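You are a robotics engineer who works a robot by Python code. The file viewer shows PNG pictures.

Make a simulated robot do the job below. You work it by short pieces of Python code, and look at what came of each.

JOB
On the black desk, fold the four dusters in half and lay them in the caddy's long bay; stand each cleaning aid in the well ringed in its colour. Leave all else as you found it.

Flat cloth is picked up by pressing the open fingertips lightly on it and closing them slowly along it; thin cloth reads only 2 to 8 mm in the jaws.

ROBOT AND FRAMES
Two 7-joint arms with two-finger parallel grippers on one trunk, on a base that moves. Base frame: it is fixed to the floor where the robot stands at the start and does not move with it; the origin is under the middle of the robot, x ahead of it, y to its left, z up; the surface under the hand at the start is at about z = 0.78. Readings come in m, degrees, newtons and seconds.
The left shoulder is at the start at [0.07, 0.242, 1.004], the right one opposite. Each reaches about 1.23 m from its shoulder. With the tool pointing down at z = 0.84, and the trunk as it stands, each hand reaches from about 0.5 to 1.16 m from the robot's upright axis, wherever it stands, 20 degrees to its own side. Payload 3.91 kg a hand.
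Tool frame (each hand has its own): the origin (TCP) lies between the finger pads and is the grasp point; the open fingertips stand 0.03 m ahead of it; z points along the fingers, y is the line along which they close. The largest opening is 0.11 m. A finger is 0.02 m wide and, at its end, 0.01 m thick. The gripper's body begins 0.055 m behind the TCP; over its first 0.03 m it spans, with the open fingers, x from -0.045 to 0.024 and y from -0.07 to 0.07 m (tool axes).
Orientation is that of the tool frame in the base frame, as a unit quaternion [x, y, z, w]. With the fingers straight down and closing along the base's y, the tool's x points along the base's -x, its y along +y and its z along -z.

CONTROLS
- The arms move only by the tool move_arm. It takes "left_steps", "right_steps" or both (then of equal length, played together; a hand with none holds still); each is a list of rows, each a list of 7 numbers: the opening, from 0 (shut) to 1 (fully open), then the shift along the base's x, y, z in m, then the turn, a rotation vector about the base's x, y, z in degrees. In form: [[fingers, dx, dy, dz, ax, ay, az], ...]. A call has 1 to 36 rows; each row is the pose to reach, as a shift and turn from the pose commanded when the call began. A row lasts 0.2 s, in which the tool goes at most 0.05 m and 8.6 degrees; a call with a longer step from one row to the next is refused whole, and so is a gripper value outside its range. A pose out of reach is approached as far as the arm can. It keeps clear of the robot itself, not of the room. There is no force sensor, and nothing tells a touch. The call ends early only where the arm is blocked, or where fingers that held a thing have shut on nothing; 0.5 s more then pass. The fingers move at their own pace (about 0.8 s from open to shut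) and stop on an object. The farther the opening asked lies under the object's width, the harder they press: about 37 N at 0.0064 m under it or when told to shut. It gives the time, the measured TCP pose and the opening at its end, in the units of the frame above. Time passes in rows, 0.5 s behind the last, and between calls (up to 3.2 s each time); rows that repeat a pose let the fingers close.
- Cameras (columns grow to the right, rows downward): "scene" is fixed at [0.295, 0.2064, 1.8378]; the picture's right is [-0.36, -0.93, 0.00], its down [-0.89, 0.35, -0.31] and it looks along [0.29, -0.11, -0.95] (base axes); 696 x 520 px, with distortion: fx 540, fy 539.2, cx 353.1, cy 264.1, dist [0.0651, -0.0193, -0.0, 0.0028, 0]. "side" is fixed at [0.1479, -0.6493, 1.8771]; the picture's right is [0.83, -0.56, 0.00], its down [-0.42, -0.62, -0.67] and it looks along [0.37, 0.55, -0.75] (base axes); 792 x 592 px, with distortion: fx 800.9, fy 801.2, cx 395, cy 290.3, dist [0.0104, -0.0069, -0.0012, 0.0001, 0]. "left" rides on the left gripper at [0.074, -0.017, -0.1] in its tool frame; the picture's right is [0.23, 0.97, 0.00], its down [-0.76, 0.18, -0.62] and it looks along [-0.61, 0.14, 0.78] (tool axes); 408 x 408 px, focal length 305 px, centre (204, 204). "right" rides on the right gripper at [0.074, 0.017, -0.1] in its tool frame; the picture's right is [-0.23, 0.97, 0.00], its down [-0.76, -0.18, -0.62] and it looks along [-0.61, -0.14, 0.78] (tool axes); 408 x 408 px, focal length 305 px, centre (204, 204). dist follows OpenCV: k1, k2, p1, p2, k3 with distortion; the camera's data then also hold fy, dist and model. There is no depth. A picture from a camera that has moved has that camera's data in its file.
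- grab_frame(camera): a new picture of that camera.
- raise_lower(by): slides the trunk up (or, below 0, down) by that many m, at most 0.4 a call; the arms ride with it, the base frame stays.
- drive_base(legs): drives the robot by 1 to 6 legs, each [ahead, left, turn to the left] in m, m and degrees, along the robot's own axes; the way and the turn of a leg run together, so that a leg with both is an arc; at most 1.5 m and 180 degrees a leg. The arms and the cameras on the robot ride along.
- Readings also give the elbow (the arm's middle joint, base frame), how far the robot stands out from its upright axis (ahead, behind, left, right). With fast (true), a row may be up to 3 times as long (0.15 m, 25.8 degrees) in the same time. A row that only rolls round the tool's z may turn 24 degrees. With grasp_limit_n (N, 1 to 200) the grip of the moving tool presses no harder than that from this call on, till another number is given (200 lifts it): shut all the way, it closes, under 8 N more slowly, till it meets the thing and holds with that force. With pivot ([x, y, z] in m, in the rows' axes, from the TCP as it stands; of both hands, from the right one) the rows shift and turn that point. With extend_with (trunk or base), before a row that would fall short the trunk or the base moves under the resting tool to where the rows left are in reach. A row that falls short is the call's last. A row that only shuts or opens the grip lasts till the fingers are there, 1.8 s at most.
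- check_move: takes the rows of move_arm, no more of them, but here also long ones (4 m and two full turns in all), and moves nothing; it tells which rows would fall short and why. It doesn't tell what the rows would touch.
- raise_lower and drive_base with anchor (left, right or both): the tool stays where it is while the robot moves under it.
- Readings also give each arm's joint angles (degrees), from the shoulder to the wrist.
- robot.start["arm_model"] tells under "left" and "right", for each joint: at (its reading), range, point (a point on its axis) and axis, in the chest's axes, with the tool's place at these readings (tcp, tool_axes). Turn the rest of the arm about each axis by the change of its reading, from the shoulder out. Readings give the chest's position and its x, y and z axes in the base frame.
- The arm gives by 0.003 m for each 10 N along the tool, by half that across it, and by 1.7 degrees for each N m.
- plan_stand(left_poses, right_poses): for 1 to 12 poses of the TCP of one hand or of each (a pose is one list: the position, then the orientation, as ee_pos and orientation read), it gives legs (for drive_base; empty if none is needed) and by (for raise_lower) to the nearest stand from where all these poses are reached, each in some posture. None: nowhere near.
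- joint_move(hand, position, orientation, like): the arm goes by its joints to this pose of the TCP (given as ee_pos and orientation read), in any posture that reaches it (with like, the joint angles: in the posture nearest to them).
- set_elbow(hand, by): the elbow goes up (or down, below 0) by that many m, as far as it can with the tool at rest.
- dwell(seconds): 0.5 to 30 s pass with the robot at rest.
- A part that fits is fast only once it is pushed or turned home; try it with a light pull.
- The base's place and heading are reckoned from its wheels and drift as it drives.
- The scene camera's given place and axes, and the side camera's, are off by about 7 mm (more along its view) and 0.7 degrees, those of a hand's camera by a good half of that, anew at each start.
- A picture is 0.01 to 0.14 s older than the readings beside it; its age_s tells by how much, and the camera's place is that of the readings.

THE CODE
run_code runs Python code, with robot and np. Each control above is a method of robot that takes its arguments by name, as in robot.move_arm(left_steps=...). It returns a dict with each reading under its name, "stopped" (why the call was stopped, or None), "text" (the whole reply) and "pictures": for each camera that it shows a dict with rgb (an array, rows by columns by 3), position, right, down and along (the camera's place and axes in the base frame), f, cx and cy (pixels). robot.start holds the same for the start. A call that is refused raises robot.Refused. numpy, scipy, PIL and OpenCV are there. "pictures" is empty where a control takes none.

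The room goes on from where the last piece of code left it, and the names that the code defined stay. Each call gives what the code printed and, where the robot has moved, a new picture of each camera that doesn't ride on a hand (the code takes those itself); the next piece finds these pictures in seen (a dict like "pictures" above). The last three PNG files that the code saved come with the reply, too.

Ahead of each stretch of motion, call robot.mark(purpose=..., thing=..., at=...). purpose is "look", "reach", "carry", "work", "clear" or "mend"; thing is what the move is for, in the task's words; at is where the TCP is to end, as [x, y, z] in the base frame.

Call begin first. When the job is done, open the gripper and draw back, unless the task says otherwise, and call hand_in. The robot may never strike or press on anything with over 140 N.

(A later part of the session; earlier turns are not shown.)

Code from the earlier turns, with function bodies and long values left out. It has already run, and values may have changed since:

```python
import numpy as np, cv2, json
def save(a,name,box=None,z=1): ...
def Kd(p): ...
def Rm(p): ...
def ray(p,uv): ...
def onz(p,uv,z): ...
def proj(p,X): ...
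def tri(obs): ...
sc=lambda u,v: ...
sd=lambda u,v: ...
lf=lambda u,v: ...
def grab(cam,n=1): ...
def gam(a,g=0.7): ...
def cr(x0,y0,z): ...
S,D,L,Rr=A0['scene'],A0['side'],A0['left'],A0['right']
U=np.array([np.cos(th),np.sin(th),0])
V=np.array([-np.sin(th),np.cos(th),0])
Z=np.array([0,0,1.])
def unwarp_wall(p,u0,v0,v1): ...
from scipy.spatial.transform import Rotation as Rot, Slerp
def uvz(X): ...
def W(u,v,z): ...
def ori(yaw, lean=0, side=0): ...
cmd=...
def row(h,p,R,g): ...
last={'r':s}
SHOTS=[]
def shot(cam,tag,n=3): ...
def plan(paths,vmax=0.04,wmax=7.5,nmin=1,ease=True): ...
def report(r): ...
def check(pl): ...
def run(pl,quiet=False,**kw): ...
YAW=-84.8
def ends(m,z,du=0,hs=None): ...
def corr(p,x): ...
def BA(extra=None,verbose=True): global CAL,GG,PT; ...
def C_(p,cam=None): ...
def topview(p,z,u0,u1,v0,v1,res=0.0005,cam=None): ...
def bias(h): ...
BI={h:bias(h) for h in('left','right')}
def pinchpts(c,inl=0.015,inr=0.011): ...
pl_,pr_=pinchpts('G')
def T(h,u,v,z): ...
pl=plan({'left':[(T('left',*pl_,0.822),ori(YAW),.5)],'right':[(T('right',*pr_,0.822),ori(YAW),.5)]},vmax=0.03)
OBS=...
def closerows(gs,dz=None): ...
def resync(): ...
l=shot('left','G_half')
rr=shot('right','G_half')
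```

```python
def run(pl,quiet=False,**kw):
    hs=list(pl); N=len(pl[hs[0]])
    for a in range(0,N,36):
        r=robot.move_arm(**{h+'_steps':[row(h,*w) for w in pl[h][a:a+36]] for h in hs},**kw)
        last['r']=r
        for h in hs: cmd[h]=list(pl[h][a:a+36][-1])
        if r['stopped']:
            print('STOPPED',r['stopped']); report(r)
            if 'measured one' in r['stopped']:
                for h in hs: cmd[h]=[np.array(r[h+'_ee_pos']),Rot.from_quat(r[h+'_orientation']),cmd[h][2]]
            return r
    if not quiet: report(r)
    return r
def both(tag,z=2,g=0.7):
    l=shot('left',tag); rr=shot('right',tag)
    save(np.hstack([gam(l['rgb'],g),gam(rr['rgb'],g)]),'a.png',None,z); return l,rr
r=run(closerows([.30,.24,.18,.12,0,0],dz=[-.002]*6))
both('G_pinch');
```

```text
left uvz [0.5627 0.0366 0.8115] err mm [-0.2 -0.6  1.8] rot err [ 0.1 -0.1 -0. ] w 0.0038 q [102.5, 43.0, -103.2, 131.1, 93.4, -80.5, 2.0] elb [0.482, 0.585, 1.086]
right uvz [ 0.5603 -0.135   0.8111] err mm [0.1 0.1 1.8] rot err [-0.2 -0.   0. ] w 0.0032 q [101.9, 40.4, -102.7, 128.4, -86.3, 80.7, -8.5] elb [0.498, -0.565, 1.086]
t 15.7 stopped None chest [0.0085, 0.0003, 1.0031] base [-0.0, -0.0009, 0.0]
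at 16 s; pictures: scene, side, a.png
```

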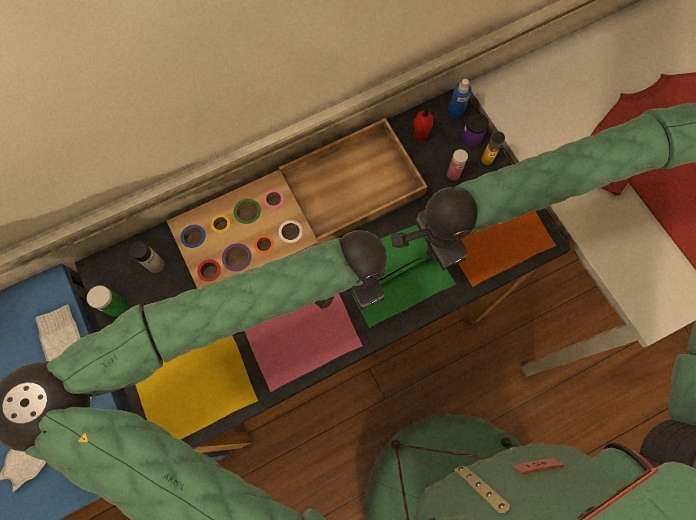

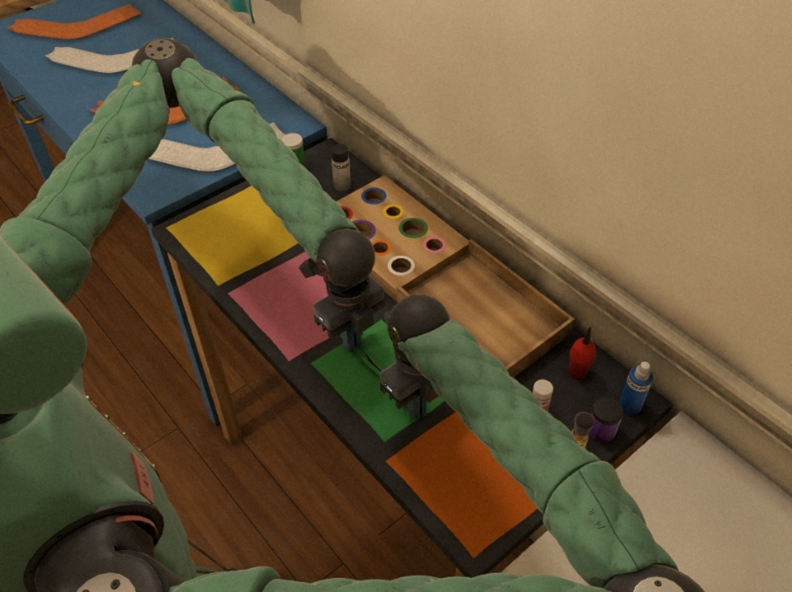

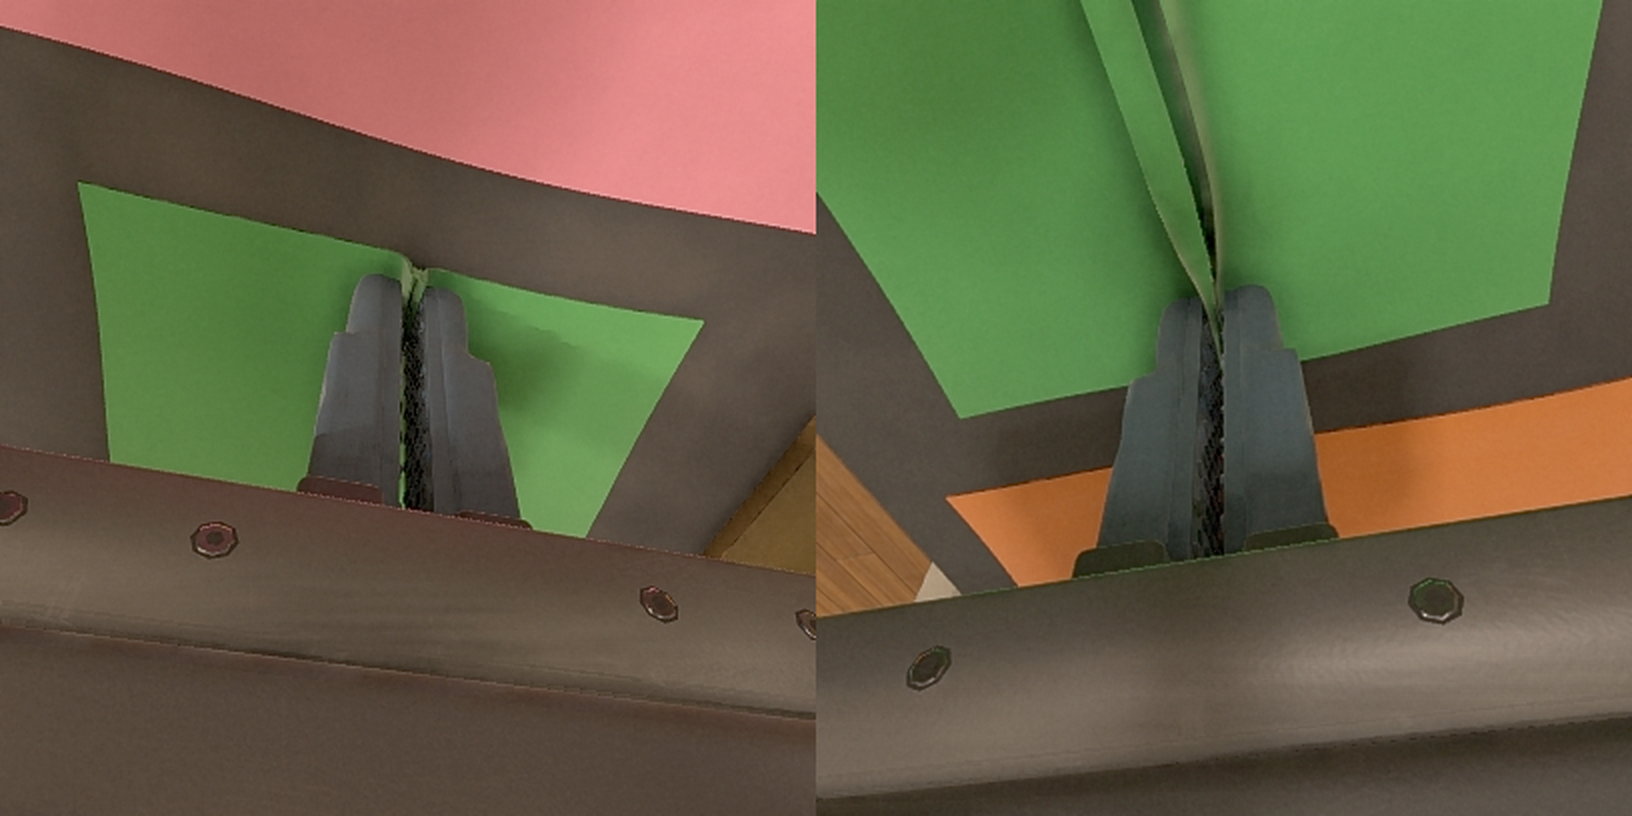

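```python
BI={'left':np.zeros(3),'right':np.zeros(3)}
YB=-84.0
def tip(u,v,z,R): return W(u,v,z)-R.apply([0,0,0.03])
VB=-0.0575; HB=0.086
def pair(u,z,lean,g,vc=None,yaw=None,hs=None):
    vc=VB if vc is None else vc; R=ori(YB if yaw is None else yaw,lean); hs=HB if hs is None else hs
    return (tip(u,vc+hs,z,R),R,g),(tip(u,vc-hs,z,R),R,g)
def plan2(ws,**kw): return plan({'left':[w[0] for w in ws],'right':[w[1] for w in ws]},**kw)
ws=[pair(.5615,.83,0,0,vc=-.0492,yaw=YAW),pair(.575,.885,2,0,vc=-.0495,yaw=YAW),pair(.66,.92,12,0,vc=-.053),pair(.79,.905,25,0)]
pl=plan2(ws,vmax=0.022); print(len(pl['left']),check(pl))
robot.mark(purpose='carry',thing='green duster',at=[float(x) for x in pair(.745,.80,30,0)[1][0]])
r=run(pl)
both('G_over');
save(gam(shot('side','G_over')['rgb']),'b.png',(350,180,620,420),4)
```

```text
16 every row is in reach
left uvz [0.7775 0.0282 0.9317] err mm [ 0.2 -0.3 -0.5] rot err [-0.1  0.1  0. ] w 0.0038 q [109.3, 39.9, -101.1, 113.2, 79.0, -80.6, -9.4] elb [0.486, 0.561, 1.141]
right uvz [ 0.7771 -0.1438  0.9315] err mm [-0.2 -0.3 -0.7] rot err [0.  0.2 0.2] w 0.0032 q [107.2, 36.4, -99.1, 109.8, -100.3, 76.8, -20.7] elb [0.508, -0.534, 1.133]
t 19.4 stopped None chest [0.0103, 0.0003, 1.0022] base [-0.0, -0.0009, 0.0]
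at 21 s; pictures: scene, side, a.png, b.png
```

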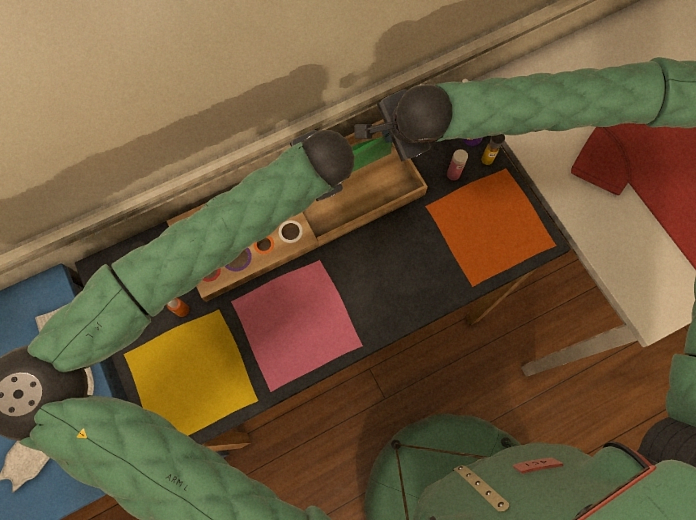

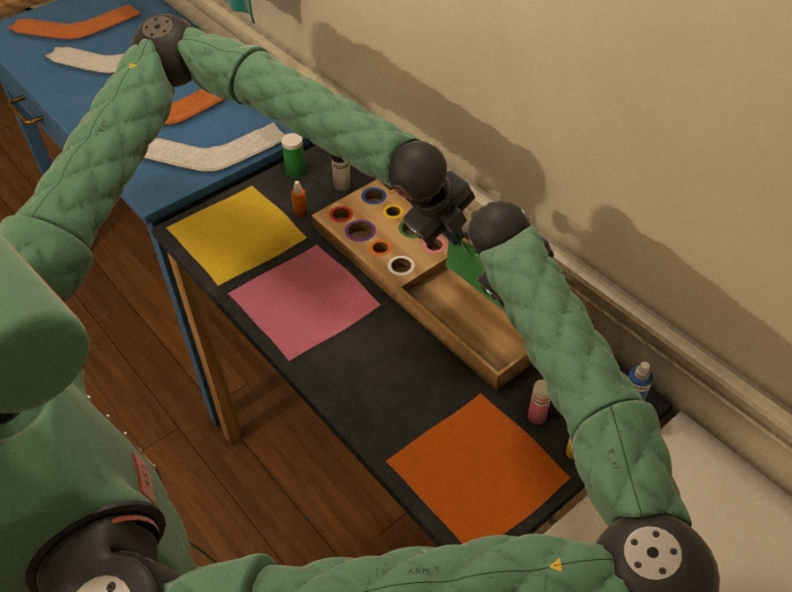

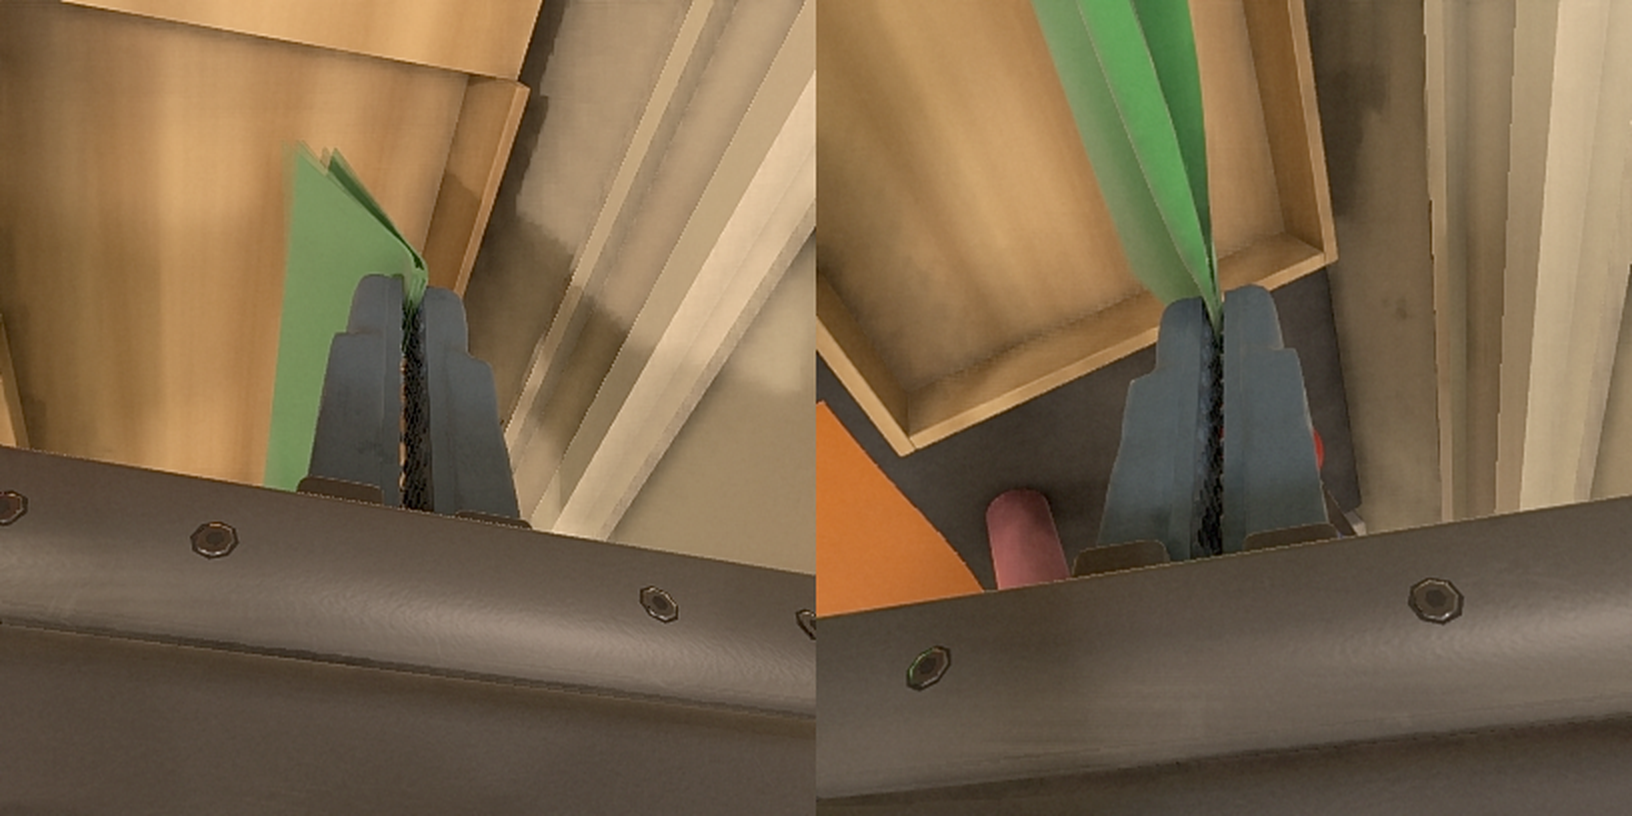

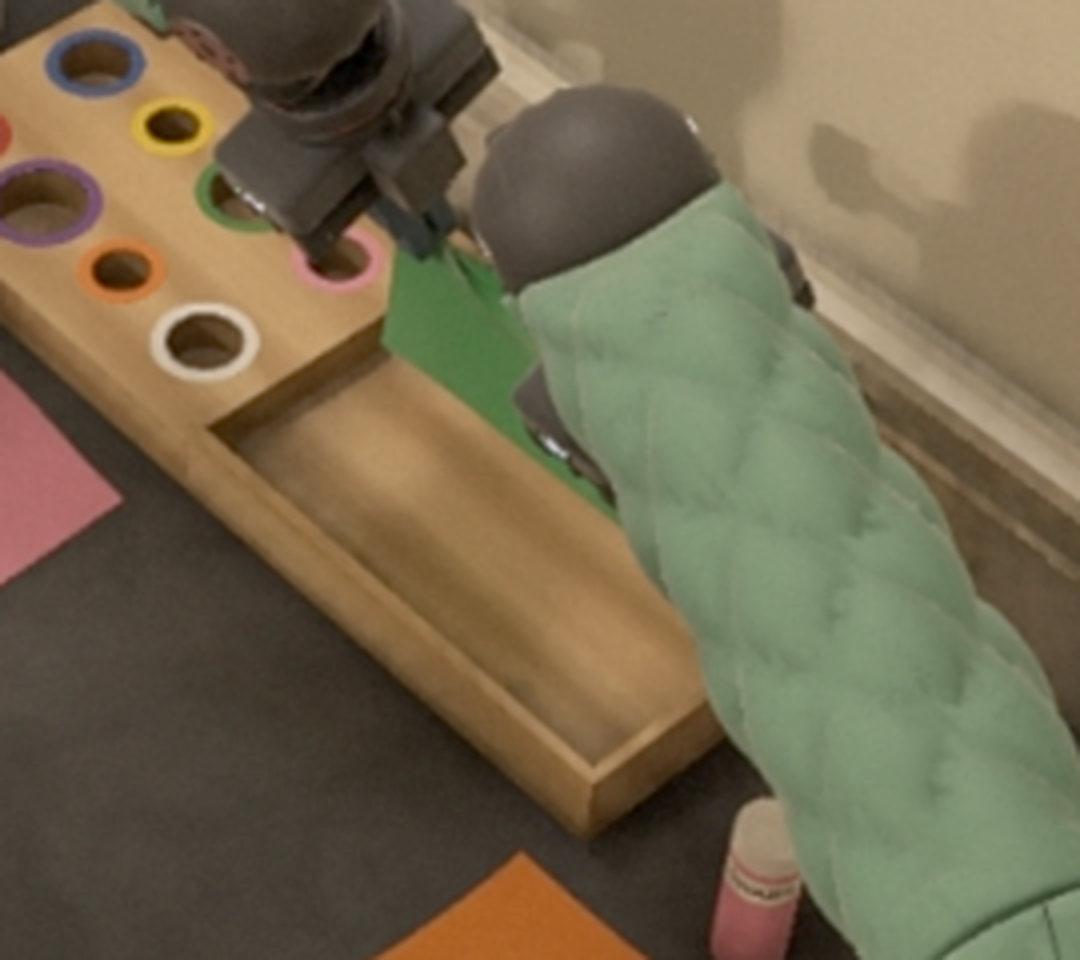

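```python
for i,p in enumerate(SHOTS): print(i,p['cam'],p['tag'],end='; ')
iL2=[i for i,p in enumerate(SHOTS) if p['tag']=='G_over' and p['cam']=='left'][0]; iR2=iL2+1
h2=lambda u,v:(((u%816)+.5)/2-.5,(v+.5)/2-.5)
OBS=[o for o in OBS if not(o[1]=='cad_nr_bot')]
OBS+=[(iR2,'cad_nr_top',h2(902,456),.6),(iR2,'cad_fr_top',h2(1337,262),.6),(iR2,'O_fl',h2(821,400),.6),(iL2,'bay_fl_top',h2(531,87),.8)]
BA(verbose=False); print(GG,CAL)
pR=C_(SHOTS[iR2]); pL=C_(SHOTS[iL2])
for k in('cad_nr_top','cad_fr_top','bay_fl_top'): print(k,uvz(PT[k]))
zt=PT['cad_fr_top'][2]
print('inner top',uvz(onz(pR,h2(1325,254),zt)),uvz(onz(pR,h2(912,445),zt)),uvz(onz(pL,h2(518,83),zt)))
for z in(.78,.785,.79): print(z,uvz(onz(pR,h2(1284,232),z)),uvz(onz(pR,h2(906,392),z)),uvz(onz(pL,h2(468,73),z)))
print('block edge',uvz(onz(pL,h2(62,2),.812)),uvz(onz(pL,h2(516,80),.812)))
ims=[]
for u0 in (0.875,0.89,0.905):
    ims+= [unwarp_wall(C_(S),u0,-0.05,-0.15),unwarp_wall(C_(D),u0,0.05,-0.05),unwarp_wall(pR,u0,-0.2,-0.23),np.zeros((700,10,3),np.uint8)]
save(gam(np.hstack([i[:700] for i in ims])),'a.png')
```

```text
0 scene start; 1 side start; 2 left start; 3 right start; 4 left G_hover; 5 right G_hover; 6 left G_down; 7 right G_down; 8 left G_half; 9 right G_half; 10 left G_pinch; 11 right G_pinch; 12 left G_over; 13 right G_over; 14 side G_over; [0.781  0.0094 0.0295 0.0008 0.813  0.    ] {'scene': array([-0.0014, -0.0023, -0.0039,  0.0065,  0.0012,  0.0016]), 'side': array([ 0.0018, -0.0018, -0.0002,  0.0034,  0.0065,  0.0005]), 'left': array([ 0.001 ,  0.0009, -0.0051,  0.0061, -0.0029,  0.0051]), 'right': array([ 0.0004, -0.0023,  0.0034, -0.0022, -0.0001, -0.0029])}
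cad_nr_top [ 0.6874 -0.1875  0.822 ]
cad_fr_top [ 0.8688 -0.187   0.8231]
bay_fl_top [0.8686 0.0677 0.8211]
inner top [ 0.864  -0.1814  0.8231] [ 0.6929 -0.1847  0.8231] [0.8614 0.0688 0.8231]
0.78 [ 0.8682 -0.1857  0.78  ] [ 0.6907 -0.1855  0.78  ] [0.8673 0.0612 0.78  ]
0.785 [ 0.8658 -0.1834  0.785 ] [ 0.6919 -0.1832  0.785 ] [0.8642 0.0622 0.785 ]
0.79 [ 0.8635 -0.181   0.79  ] [ 0.6932 -0.1809  0.79  ] [0.861  0.0631 0.79  ]
block edge [0.7217 0.0663 0.812 ] [0.8682 0.0676 0.812 ]
at 21 s; pictures: a.png
```

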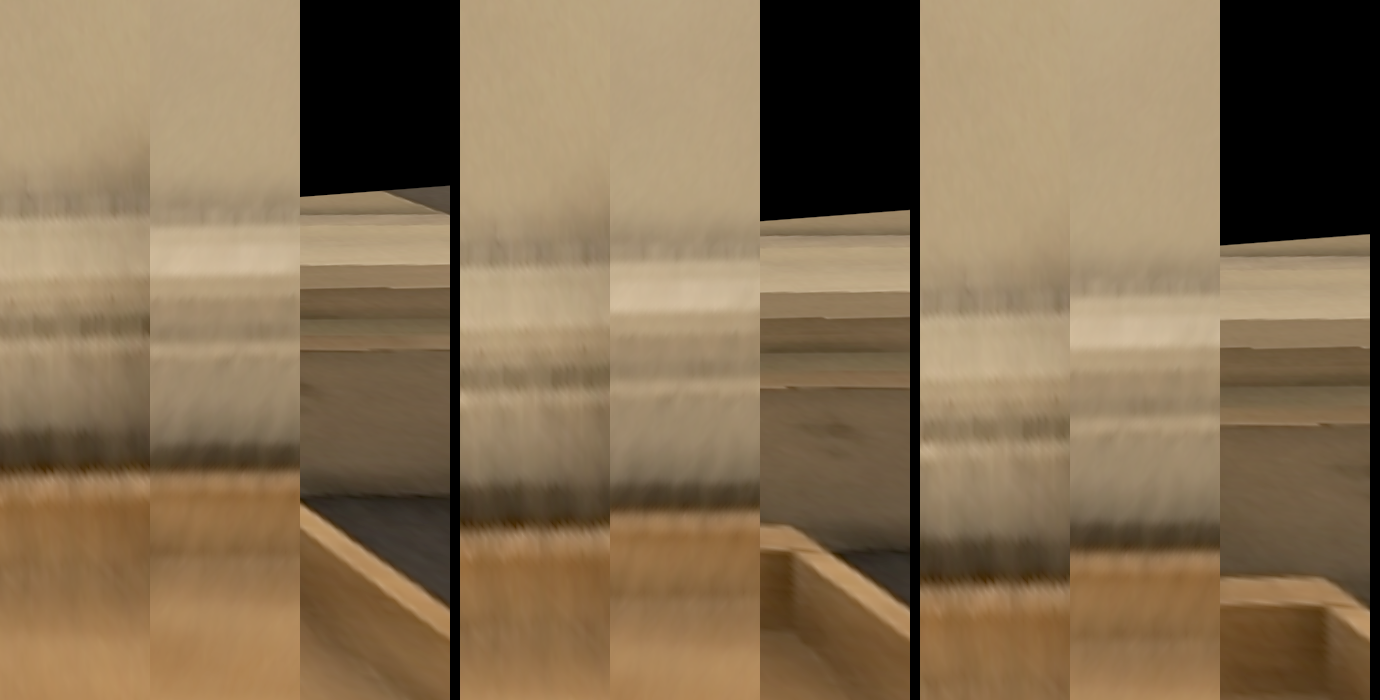

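```python
def laypath(ue,zf,Lh,lean=35):
    ut=ue-0.010
    return [pair(ut+.002,zf+Lh+.016,32,0),pair(ut-.004,zf+Lh,lean,0),pair(ut-.004-.3*Lh,zf+.72*Lh,lean,0),pair(ut-.004-.6*Lh,zf+.42*Lh,lean,0),pair(ue-Lh-.004,zf+.013,lean,0)]
pl=plan2(laypath(.845,.788,.074),vmax=0.013,wmax=4); print(len(pl['left']),check(pl))
r=run(pl)
both('G_laid');
```

```text
14 every row is in reach
left uvz [0.7499 0.0282 0.8252] err mm [ 0.1 -0.3 -0.4] rot err [-0.  -0.3  0.1] w 0.0038 q [103.0, 40.5, -107.1, 121.6, 57.3, -77.2, 3.6] elb [0.495, 0.567, 1.092]
right uvz [ 0.7498 -0.1437  0.8246] err mm [-0.  -0.2 -1. ] rot err [ 0.2 -0.   0.1] w 0.0032 q [100.9, 38.4, -104.7, 118.5, -122.1, 70.9, -7.8] elb [0.51, -0.55, 1.08]
t 23.9 stopped None chest [0.0099, 0.0001, 1.0037] base [-0.0, -0.0009, 0.0]
at 24 s; pictures: scene, side, a.png
```

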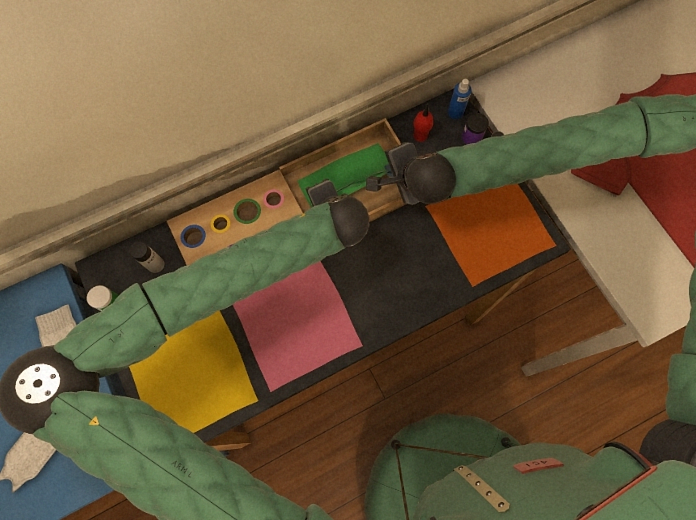

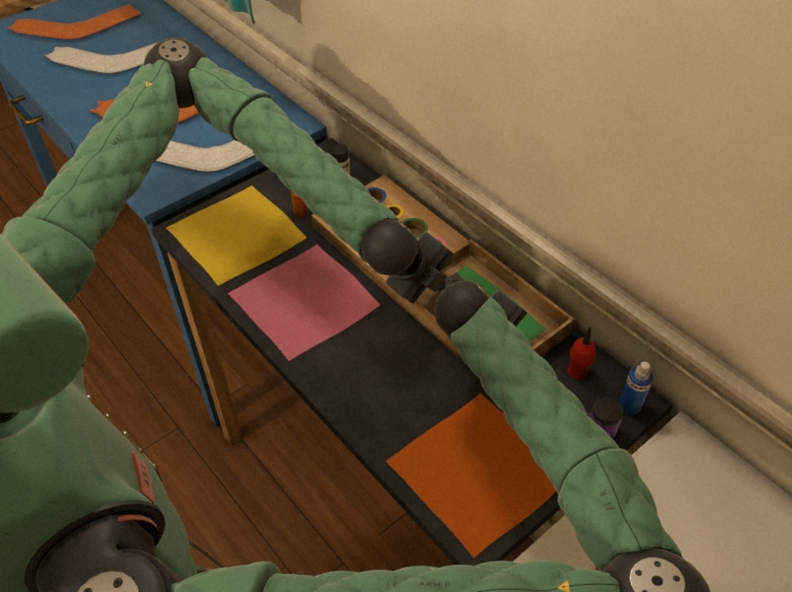

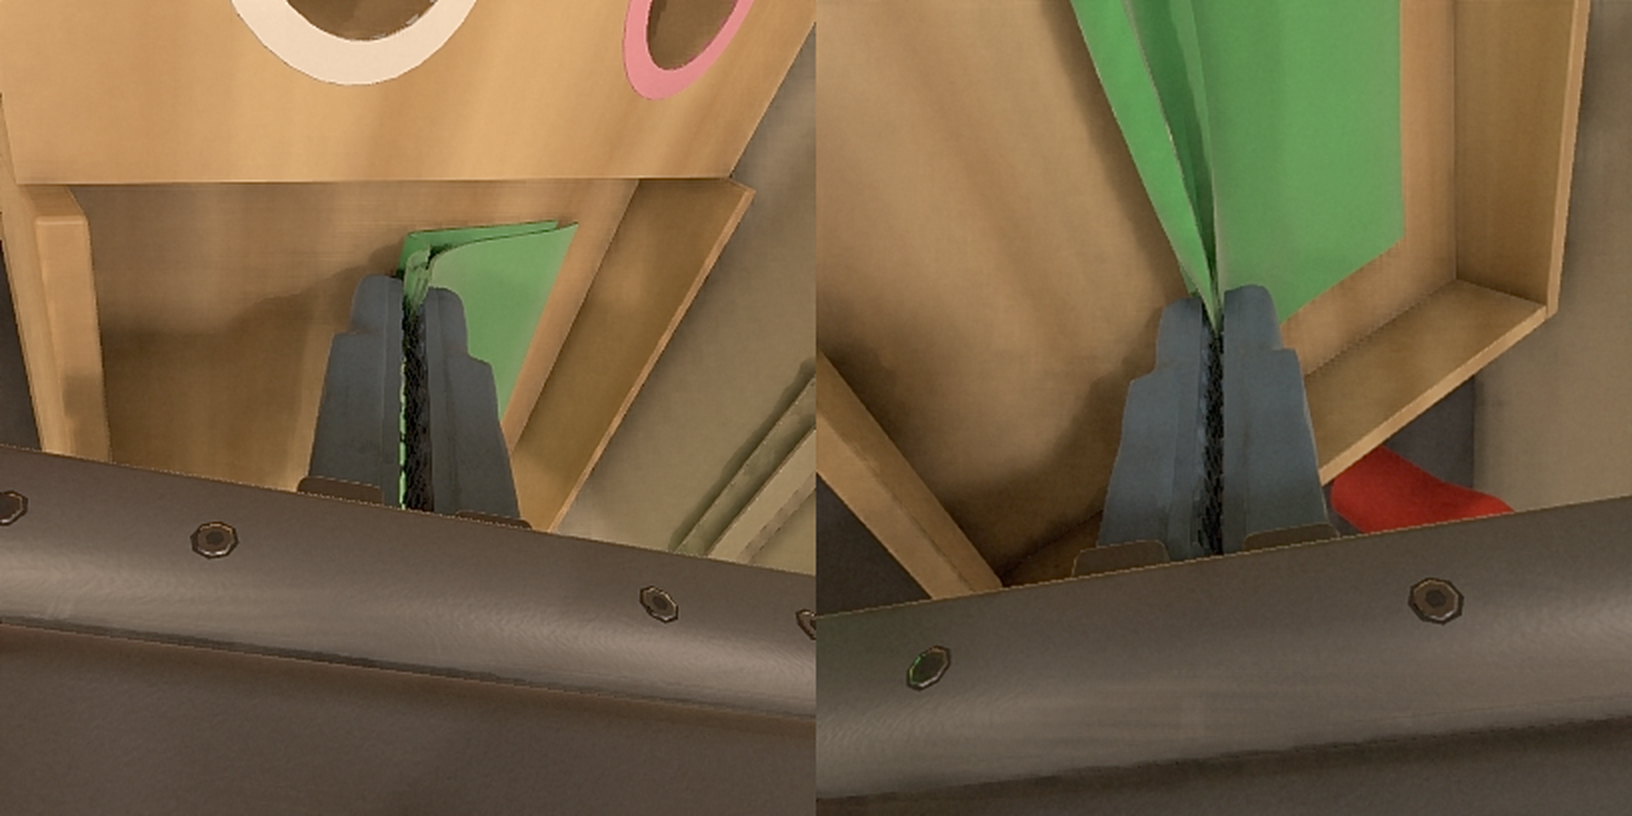

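```python
def releasepath(ut,zt,lean=35):
    ws=[pair(ut,zt,lean,.2),pair(ut-.003,zt+.001,lean,.2),pair(ut-.012,zt+.004,lean,.2),pair(ut-.024,zt+.014,lean,.2),pair(ut-.036,zt+.035,lean-2,.22),pair(ut-.05,zt+.06,lean-7,.25),pair(ut-.065,zt+.08,lean-13,.28)]
    return {'left':[w[0] for w in ws],'right':[w[1] for w in ws]}
robot.mark(purpose='clear',thing='green duster',at=[float(x) for x in releasepath(.767,.801)['right'][-1][0]])
r=run(releasepath(.767,.801))
both('G_rel');
save(gam(shot('scene','G_rel')['rgb']),'b.png',(260,100,450,260),6)
```

```text
left uvz [0.6906 0.0285 0.9087] err mm [-0.2 -0.  -0.1] rot err [-0.1 -0.1  0.1] w 0.0314 q [109.1, 41.7, -101.2, 123.4, 80.1, -82.5, -1.6] elb [0.477, 0.575, 1.137]
right uvz [ 0.6907 -0.1439  0.9085] err mm [-0.  -0.4 -0.3] rot err [ 0.1 -0.   0.1] w 0.0314 q [107.8, 39.8, -100.0, 120.6, -99.6, 78.3, -13.8] elb [0.49, -0.561, 1.131]
t 26.7 stopped None chest [0.0095, 0.0001, 1.0031] base [-0.0, -0.0009, 0.0]
at 27 s; pictures: scene, side, a.png, b.png
```

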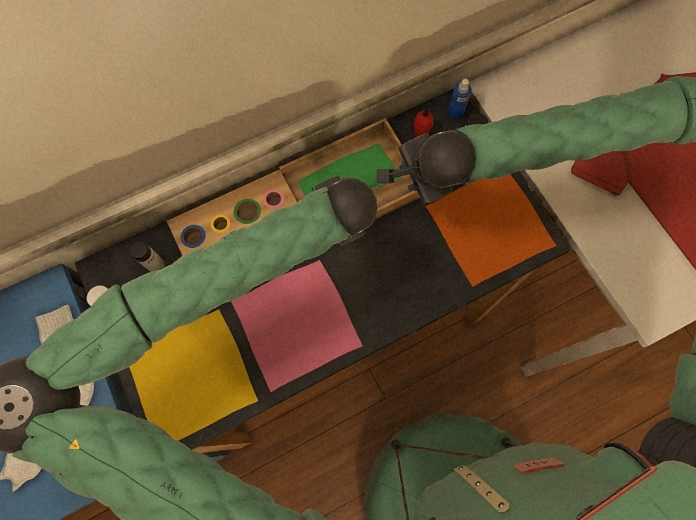

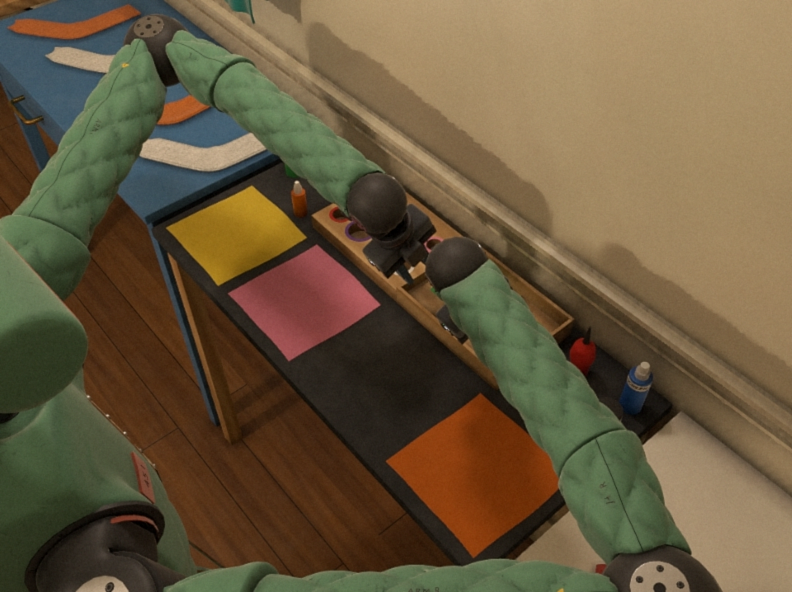

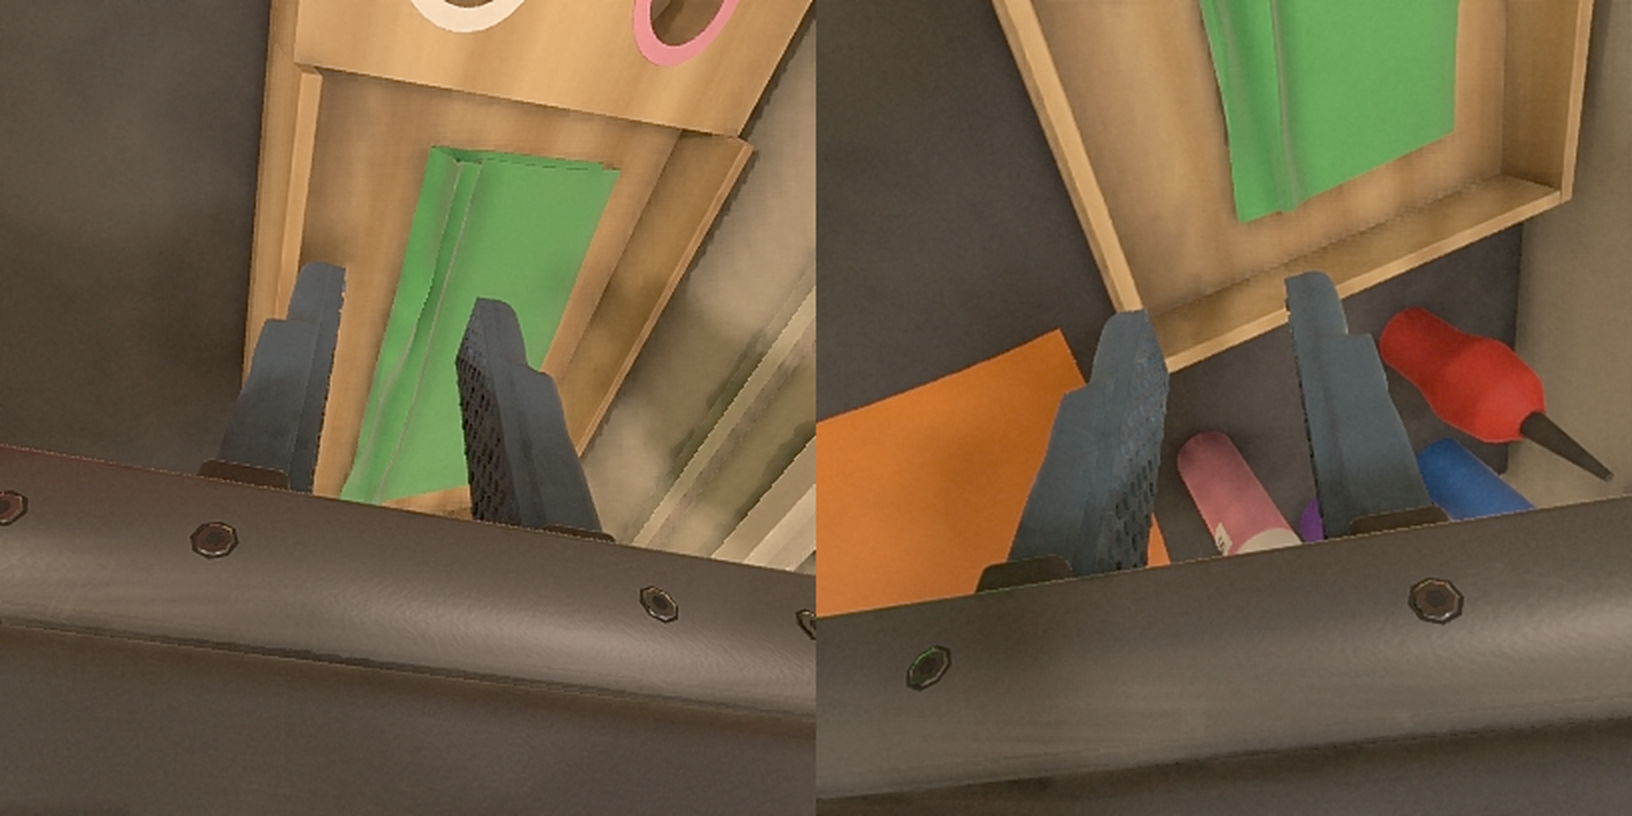

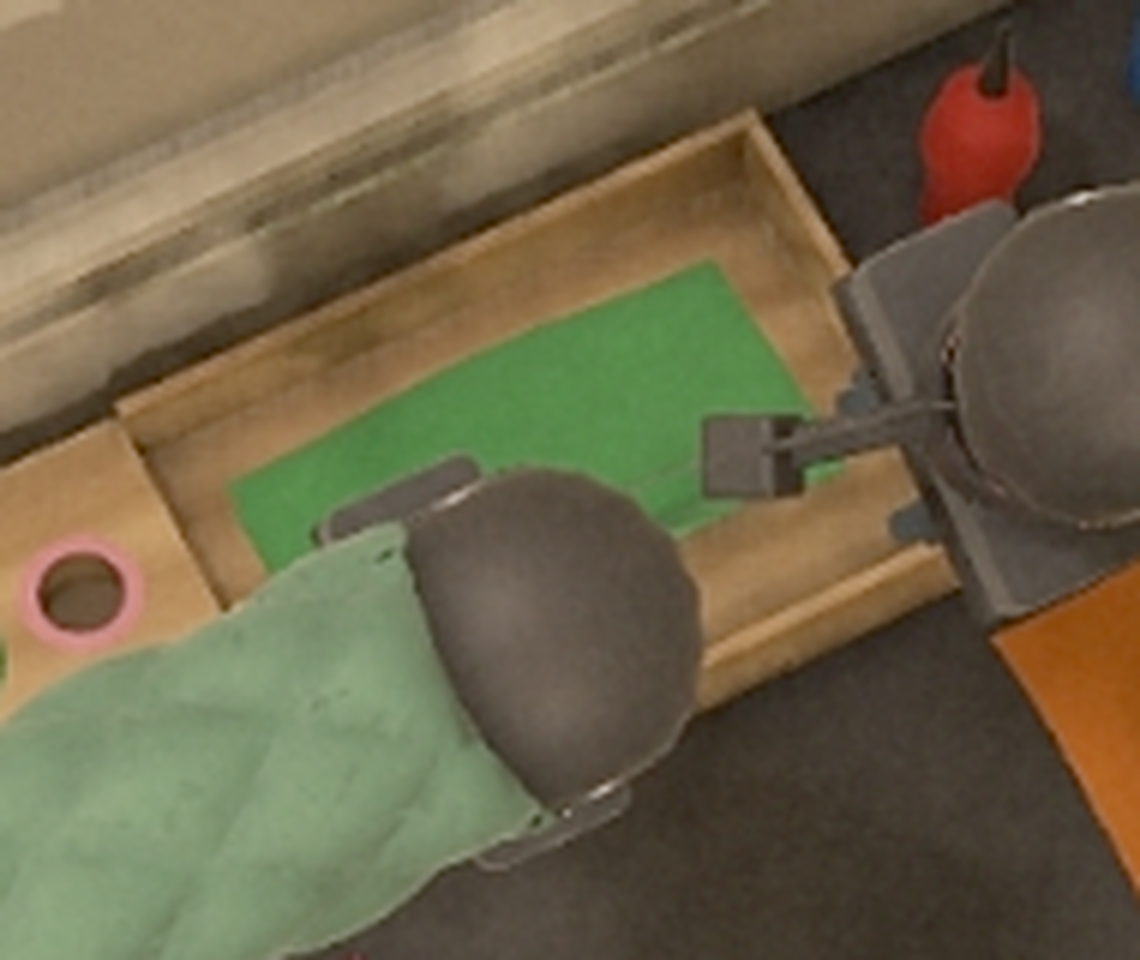

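```python
def lastshot(cam,tag=None): return [p for p in SHOTS if p['cam']==cam and (tag is None or p['tag']==tag)][-1]
def grid(im,u0,u1,v0,v1,res,step=0.02):
    im=im.copy()
    for u in np.arange(np.ceil(u0/step)*step,u1,step):
        y=int((u1-u)/res); cv2.line(im,(0,y),(12,y),(255,255,255),1); cv2.putText(im,'%.2f'%u,(14,y+4),0,.4,(255,255,255),1)
    for v in np.arange(np.ceil(v0/step)*step,v1,step):
        x=int((v1-v)/res); cv2.line(im,(x,0),(x,12),(255,255,255),1); cv2.putText(im,'%.2f'%v,(x-15,24),0,.35,(255,255,255),1)
    return im
def bayview(tag,z=.79,name='a.png'):
    ims=[grid(gam(topview(lastshot(c,tag),z,.68,.88,-.2,.09,.0003)),.68,.88,-.2,.09,.0003) for c in('left','right')]
    save(np.vstack(ims),name)
bayview('G_rel')
pL=C_(lastshot('left')); pR=C_(lastshot('right'))
print([uvz(onz(pL,h2(*x),.79)) for x in[(433,146),(604,163),(620,170),(482,166)]])
print([uvz(onz(pR,h2(*x),.79)) for x in[(1239,222),(1453,132),(1295,210)]])
save(gam(lastshot('left')['rgb']),'b.png',(190,55,330,135),9)
```

```text
[array([0.7457, 0.0424, 0.79  ]), array([0.8267, 0.0446, 0.79  ]), array([0.8368, 0.0426, 0.79  ]), array([0.7687, 0.0374, 0.79  ])]
[array([ 0.7417, -0.158 ,  0.79  ]), array([ 0.8386, -0.1556,  0.79  ]), array([ 0.7652, -0.1618,  0.79  ])]
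at 27 s; pictures: a.png, b.png
```

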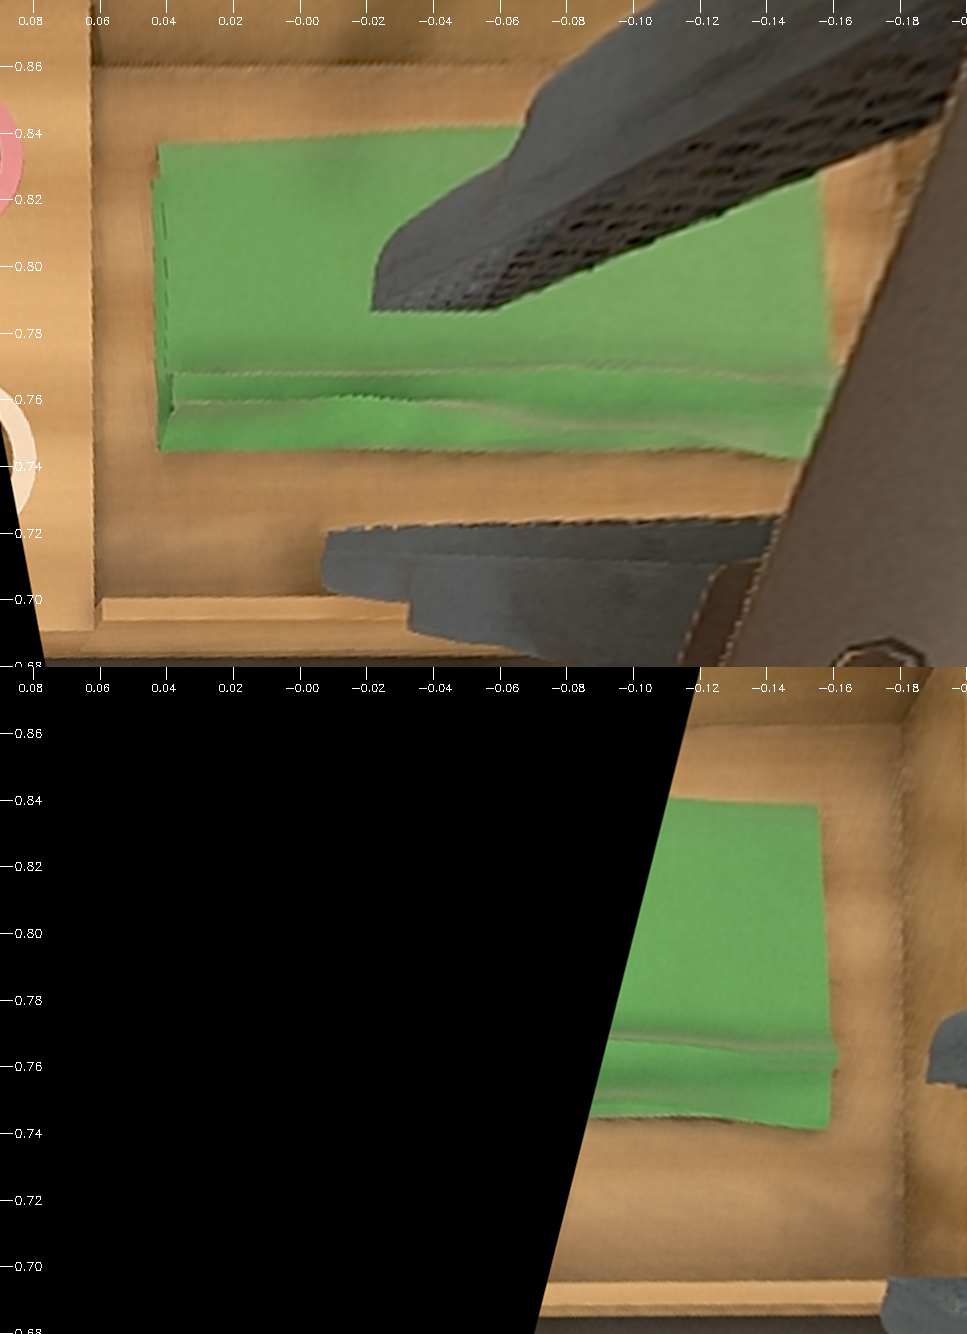

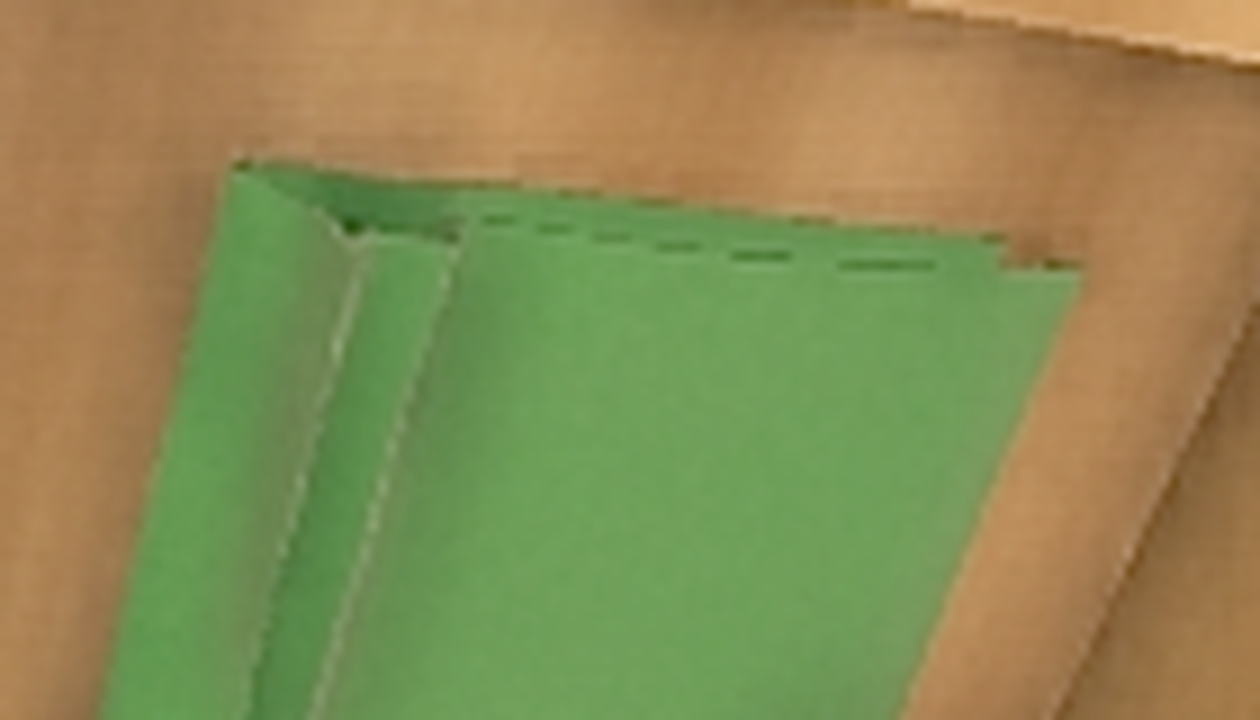

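```python
X,e=tri([(C_(S),(571,172)),(C_(D),(597,567))]); print('white table',uvz(X),e)
ZC=0.8112
def pinchw(c,z,g,du=0.0025,lean=0):
    a,b=pinchpts(c); R=ori(YAW,lean)
    return (tip(a[0]+du,a[1],z,R),R,g),(tip(b[0]+du,b[1],z,R),R,g)
def approach(c,via,g=.34):
    pl=plan2(via+[pinchw(c,.825,g),pinchw(c,.793,g)],vmax=0.035)
    for z in(.7865,.7825,.7803,.7793,.7793):
        w=pinchw(c,z,g); pl['left'].append(w[0]); pl['right'].append(w[1])
    return pl
print(pinchpts('O'))
pl=approach('O',[pair(.60,.885,8,.32,vc=-.12)]); print(len(pl['left']),check(pl))
assert X[2]<0.85
robot.mark(purpose='reach',thing='orange duster',at=[float(x) for x in pl['right'][-1][0]])
r=run(pl)
both('O_down');
```

```text
white table [ 0.5876 -0.4913  0.779 ] [np.float64(0.001409885881153392), np.float64(0.001409885881153307)]
(array([ 0.5639, -0.1884]), array([ 0.5615, -0.3613]))
17 every row is in reach
left uvz [ 0.5657 -0.1897  0.8115] err mm [-0.8 -1.2  2.2] rot err [-0.2 -0.1 -0. ] w 0.0371 q [100.5, 17.1, -100.1, 114.7, 95.7, -79.3, 11.5] elb [0.59, 0.367, 1.094]
right uvz [ 0.5642 -0.3626  0.8111] err mm [ 0.2 -1.3  1.8] rot err [ 0.1 -0.1 -0. ] w 0.0371 q [103.3, 65.4, -104.9, 128.0, -87.9, 84.3, -33.4] elb [0.323, -0.719, 1.054]
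t 30.2 stopped None chest [0.008, -0.0029, 1.0032] base [-0.0, -0.0009, 0.0]
at 30 s; pictures: scene, side, a.png
```

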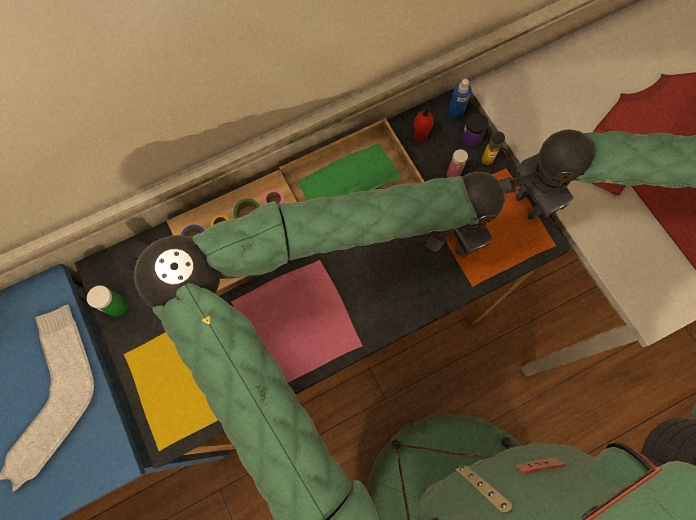

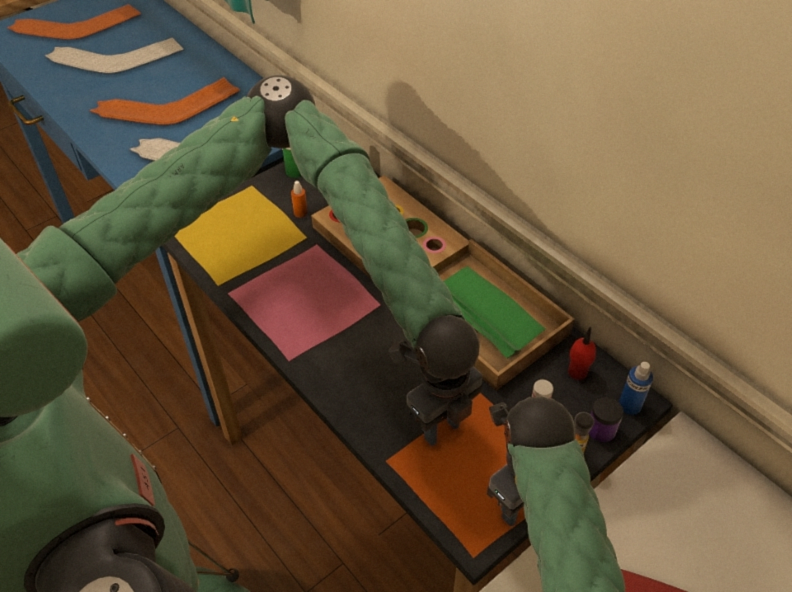

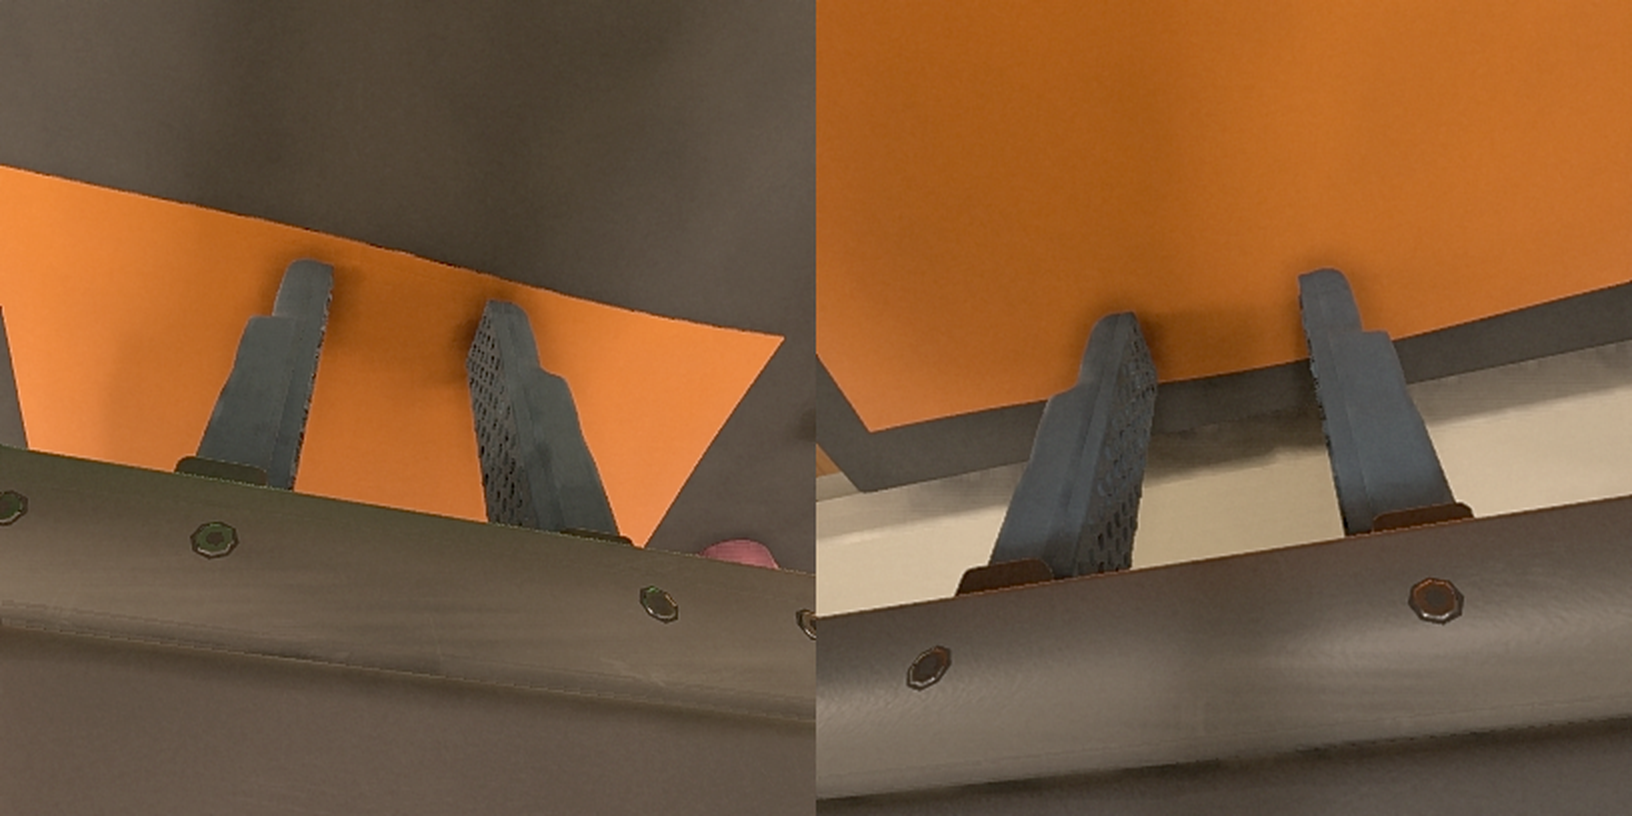

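```python
def sid(cam,tag): return [i for i,p in enumerate(SHOTS) if p['cam']==cam and p['tag']==tag][-1]
OBS+=[(sid('left','O_down'),'O_fl',h2(784,337),.6),(sid('right','O_down'),'O_nr',h2(870,432),.6)]
robot.mark(purpose='work',thing='orange duster',at=[float(x) for x in last['r']['right_ee_pos']])
r=run(closerows([.29,.235,.18,.12,0,0]))
both('O_pinch');
```

```text
left uvz [ 0.5652 -0.1897  0.8115] err mm [-1.3 -1.3  2.2] rot err [ 0.  -0.2 -0. ] w 0.0032 q [100.6, 17.0, -100.1, 114.8, 95.7, -79.4, 11.6] elb [0.59, 0.366, 1.094]
right uvz [ 0.5644 -0.3625  0.8111] err mm [ 0.4 -1.2  1.8] rot err [ 0.2  0.  -0. ] w 0.0026 q [103.3, 65.4, -104.8, 128.0, -87.7, 84.3, -33.4] elb [0.323, -0.719, 1.054]
t 37.4 stopped None chest [0.0079, -0.0031, 1.0029] base [-0.0, -0.0009, 0.0]
at 37 s; pictures: scene, side, a.png
```

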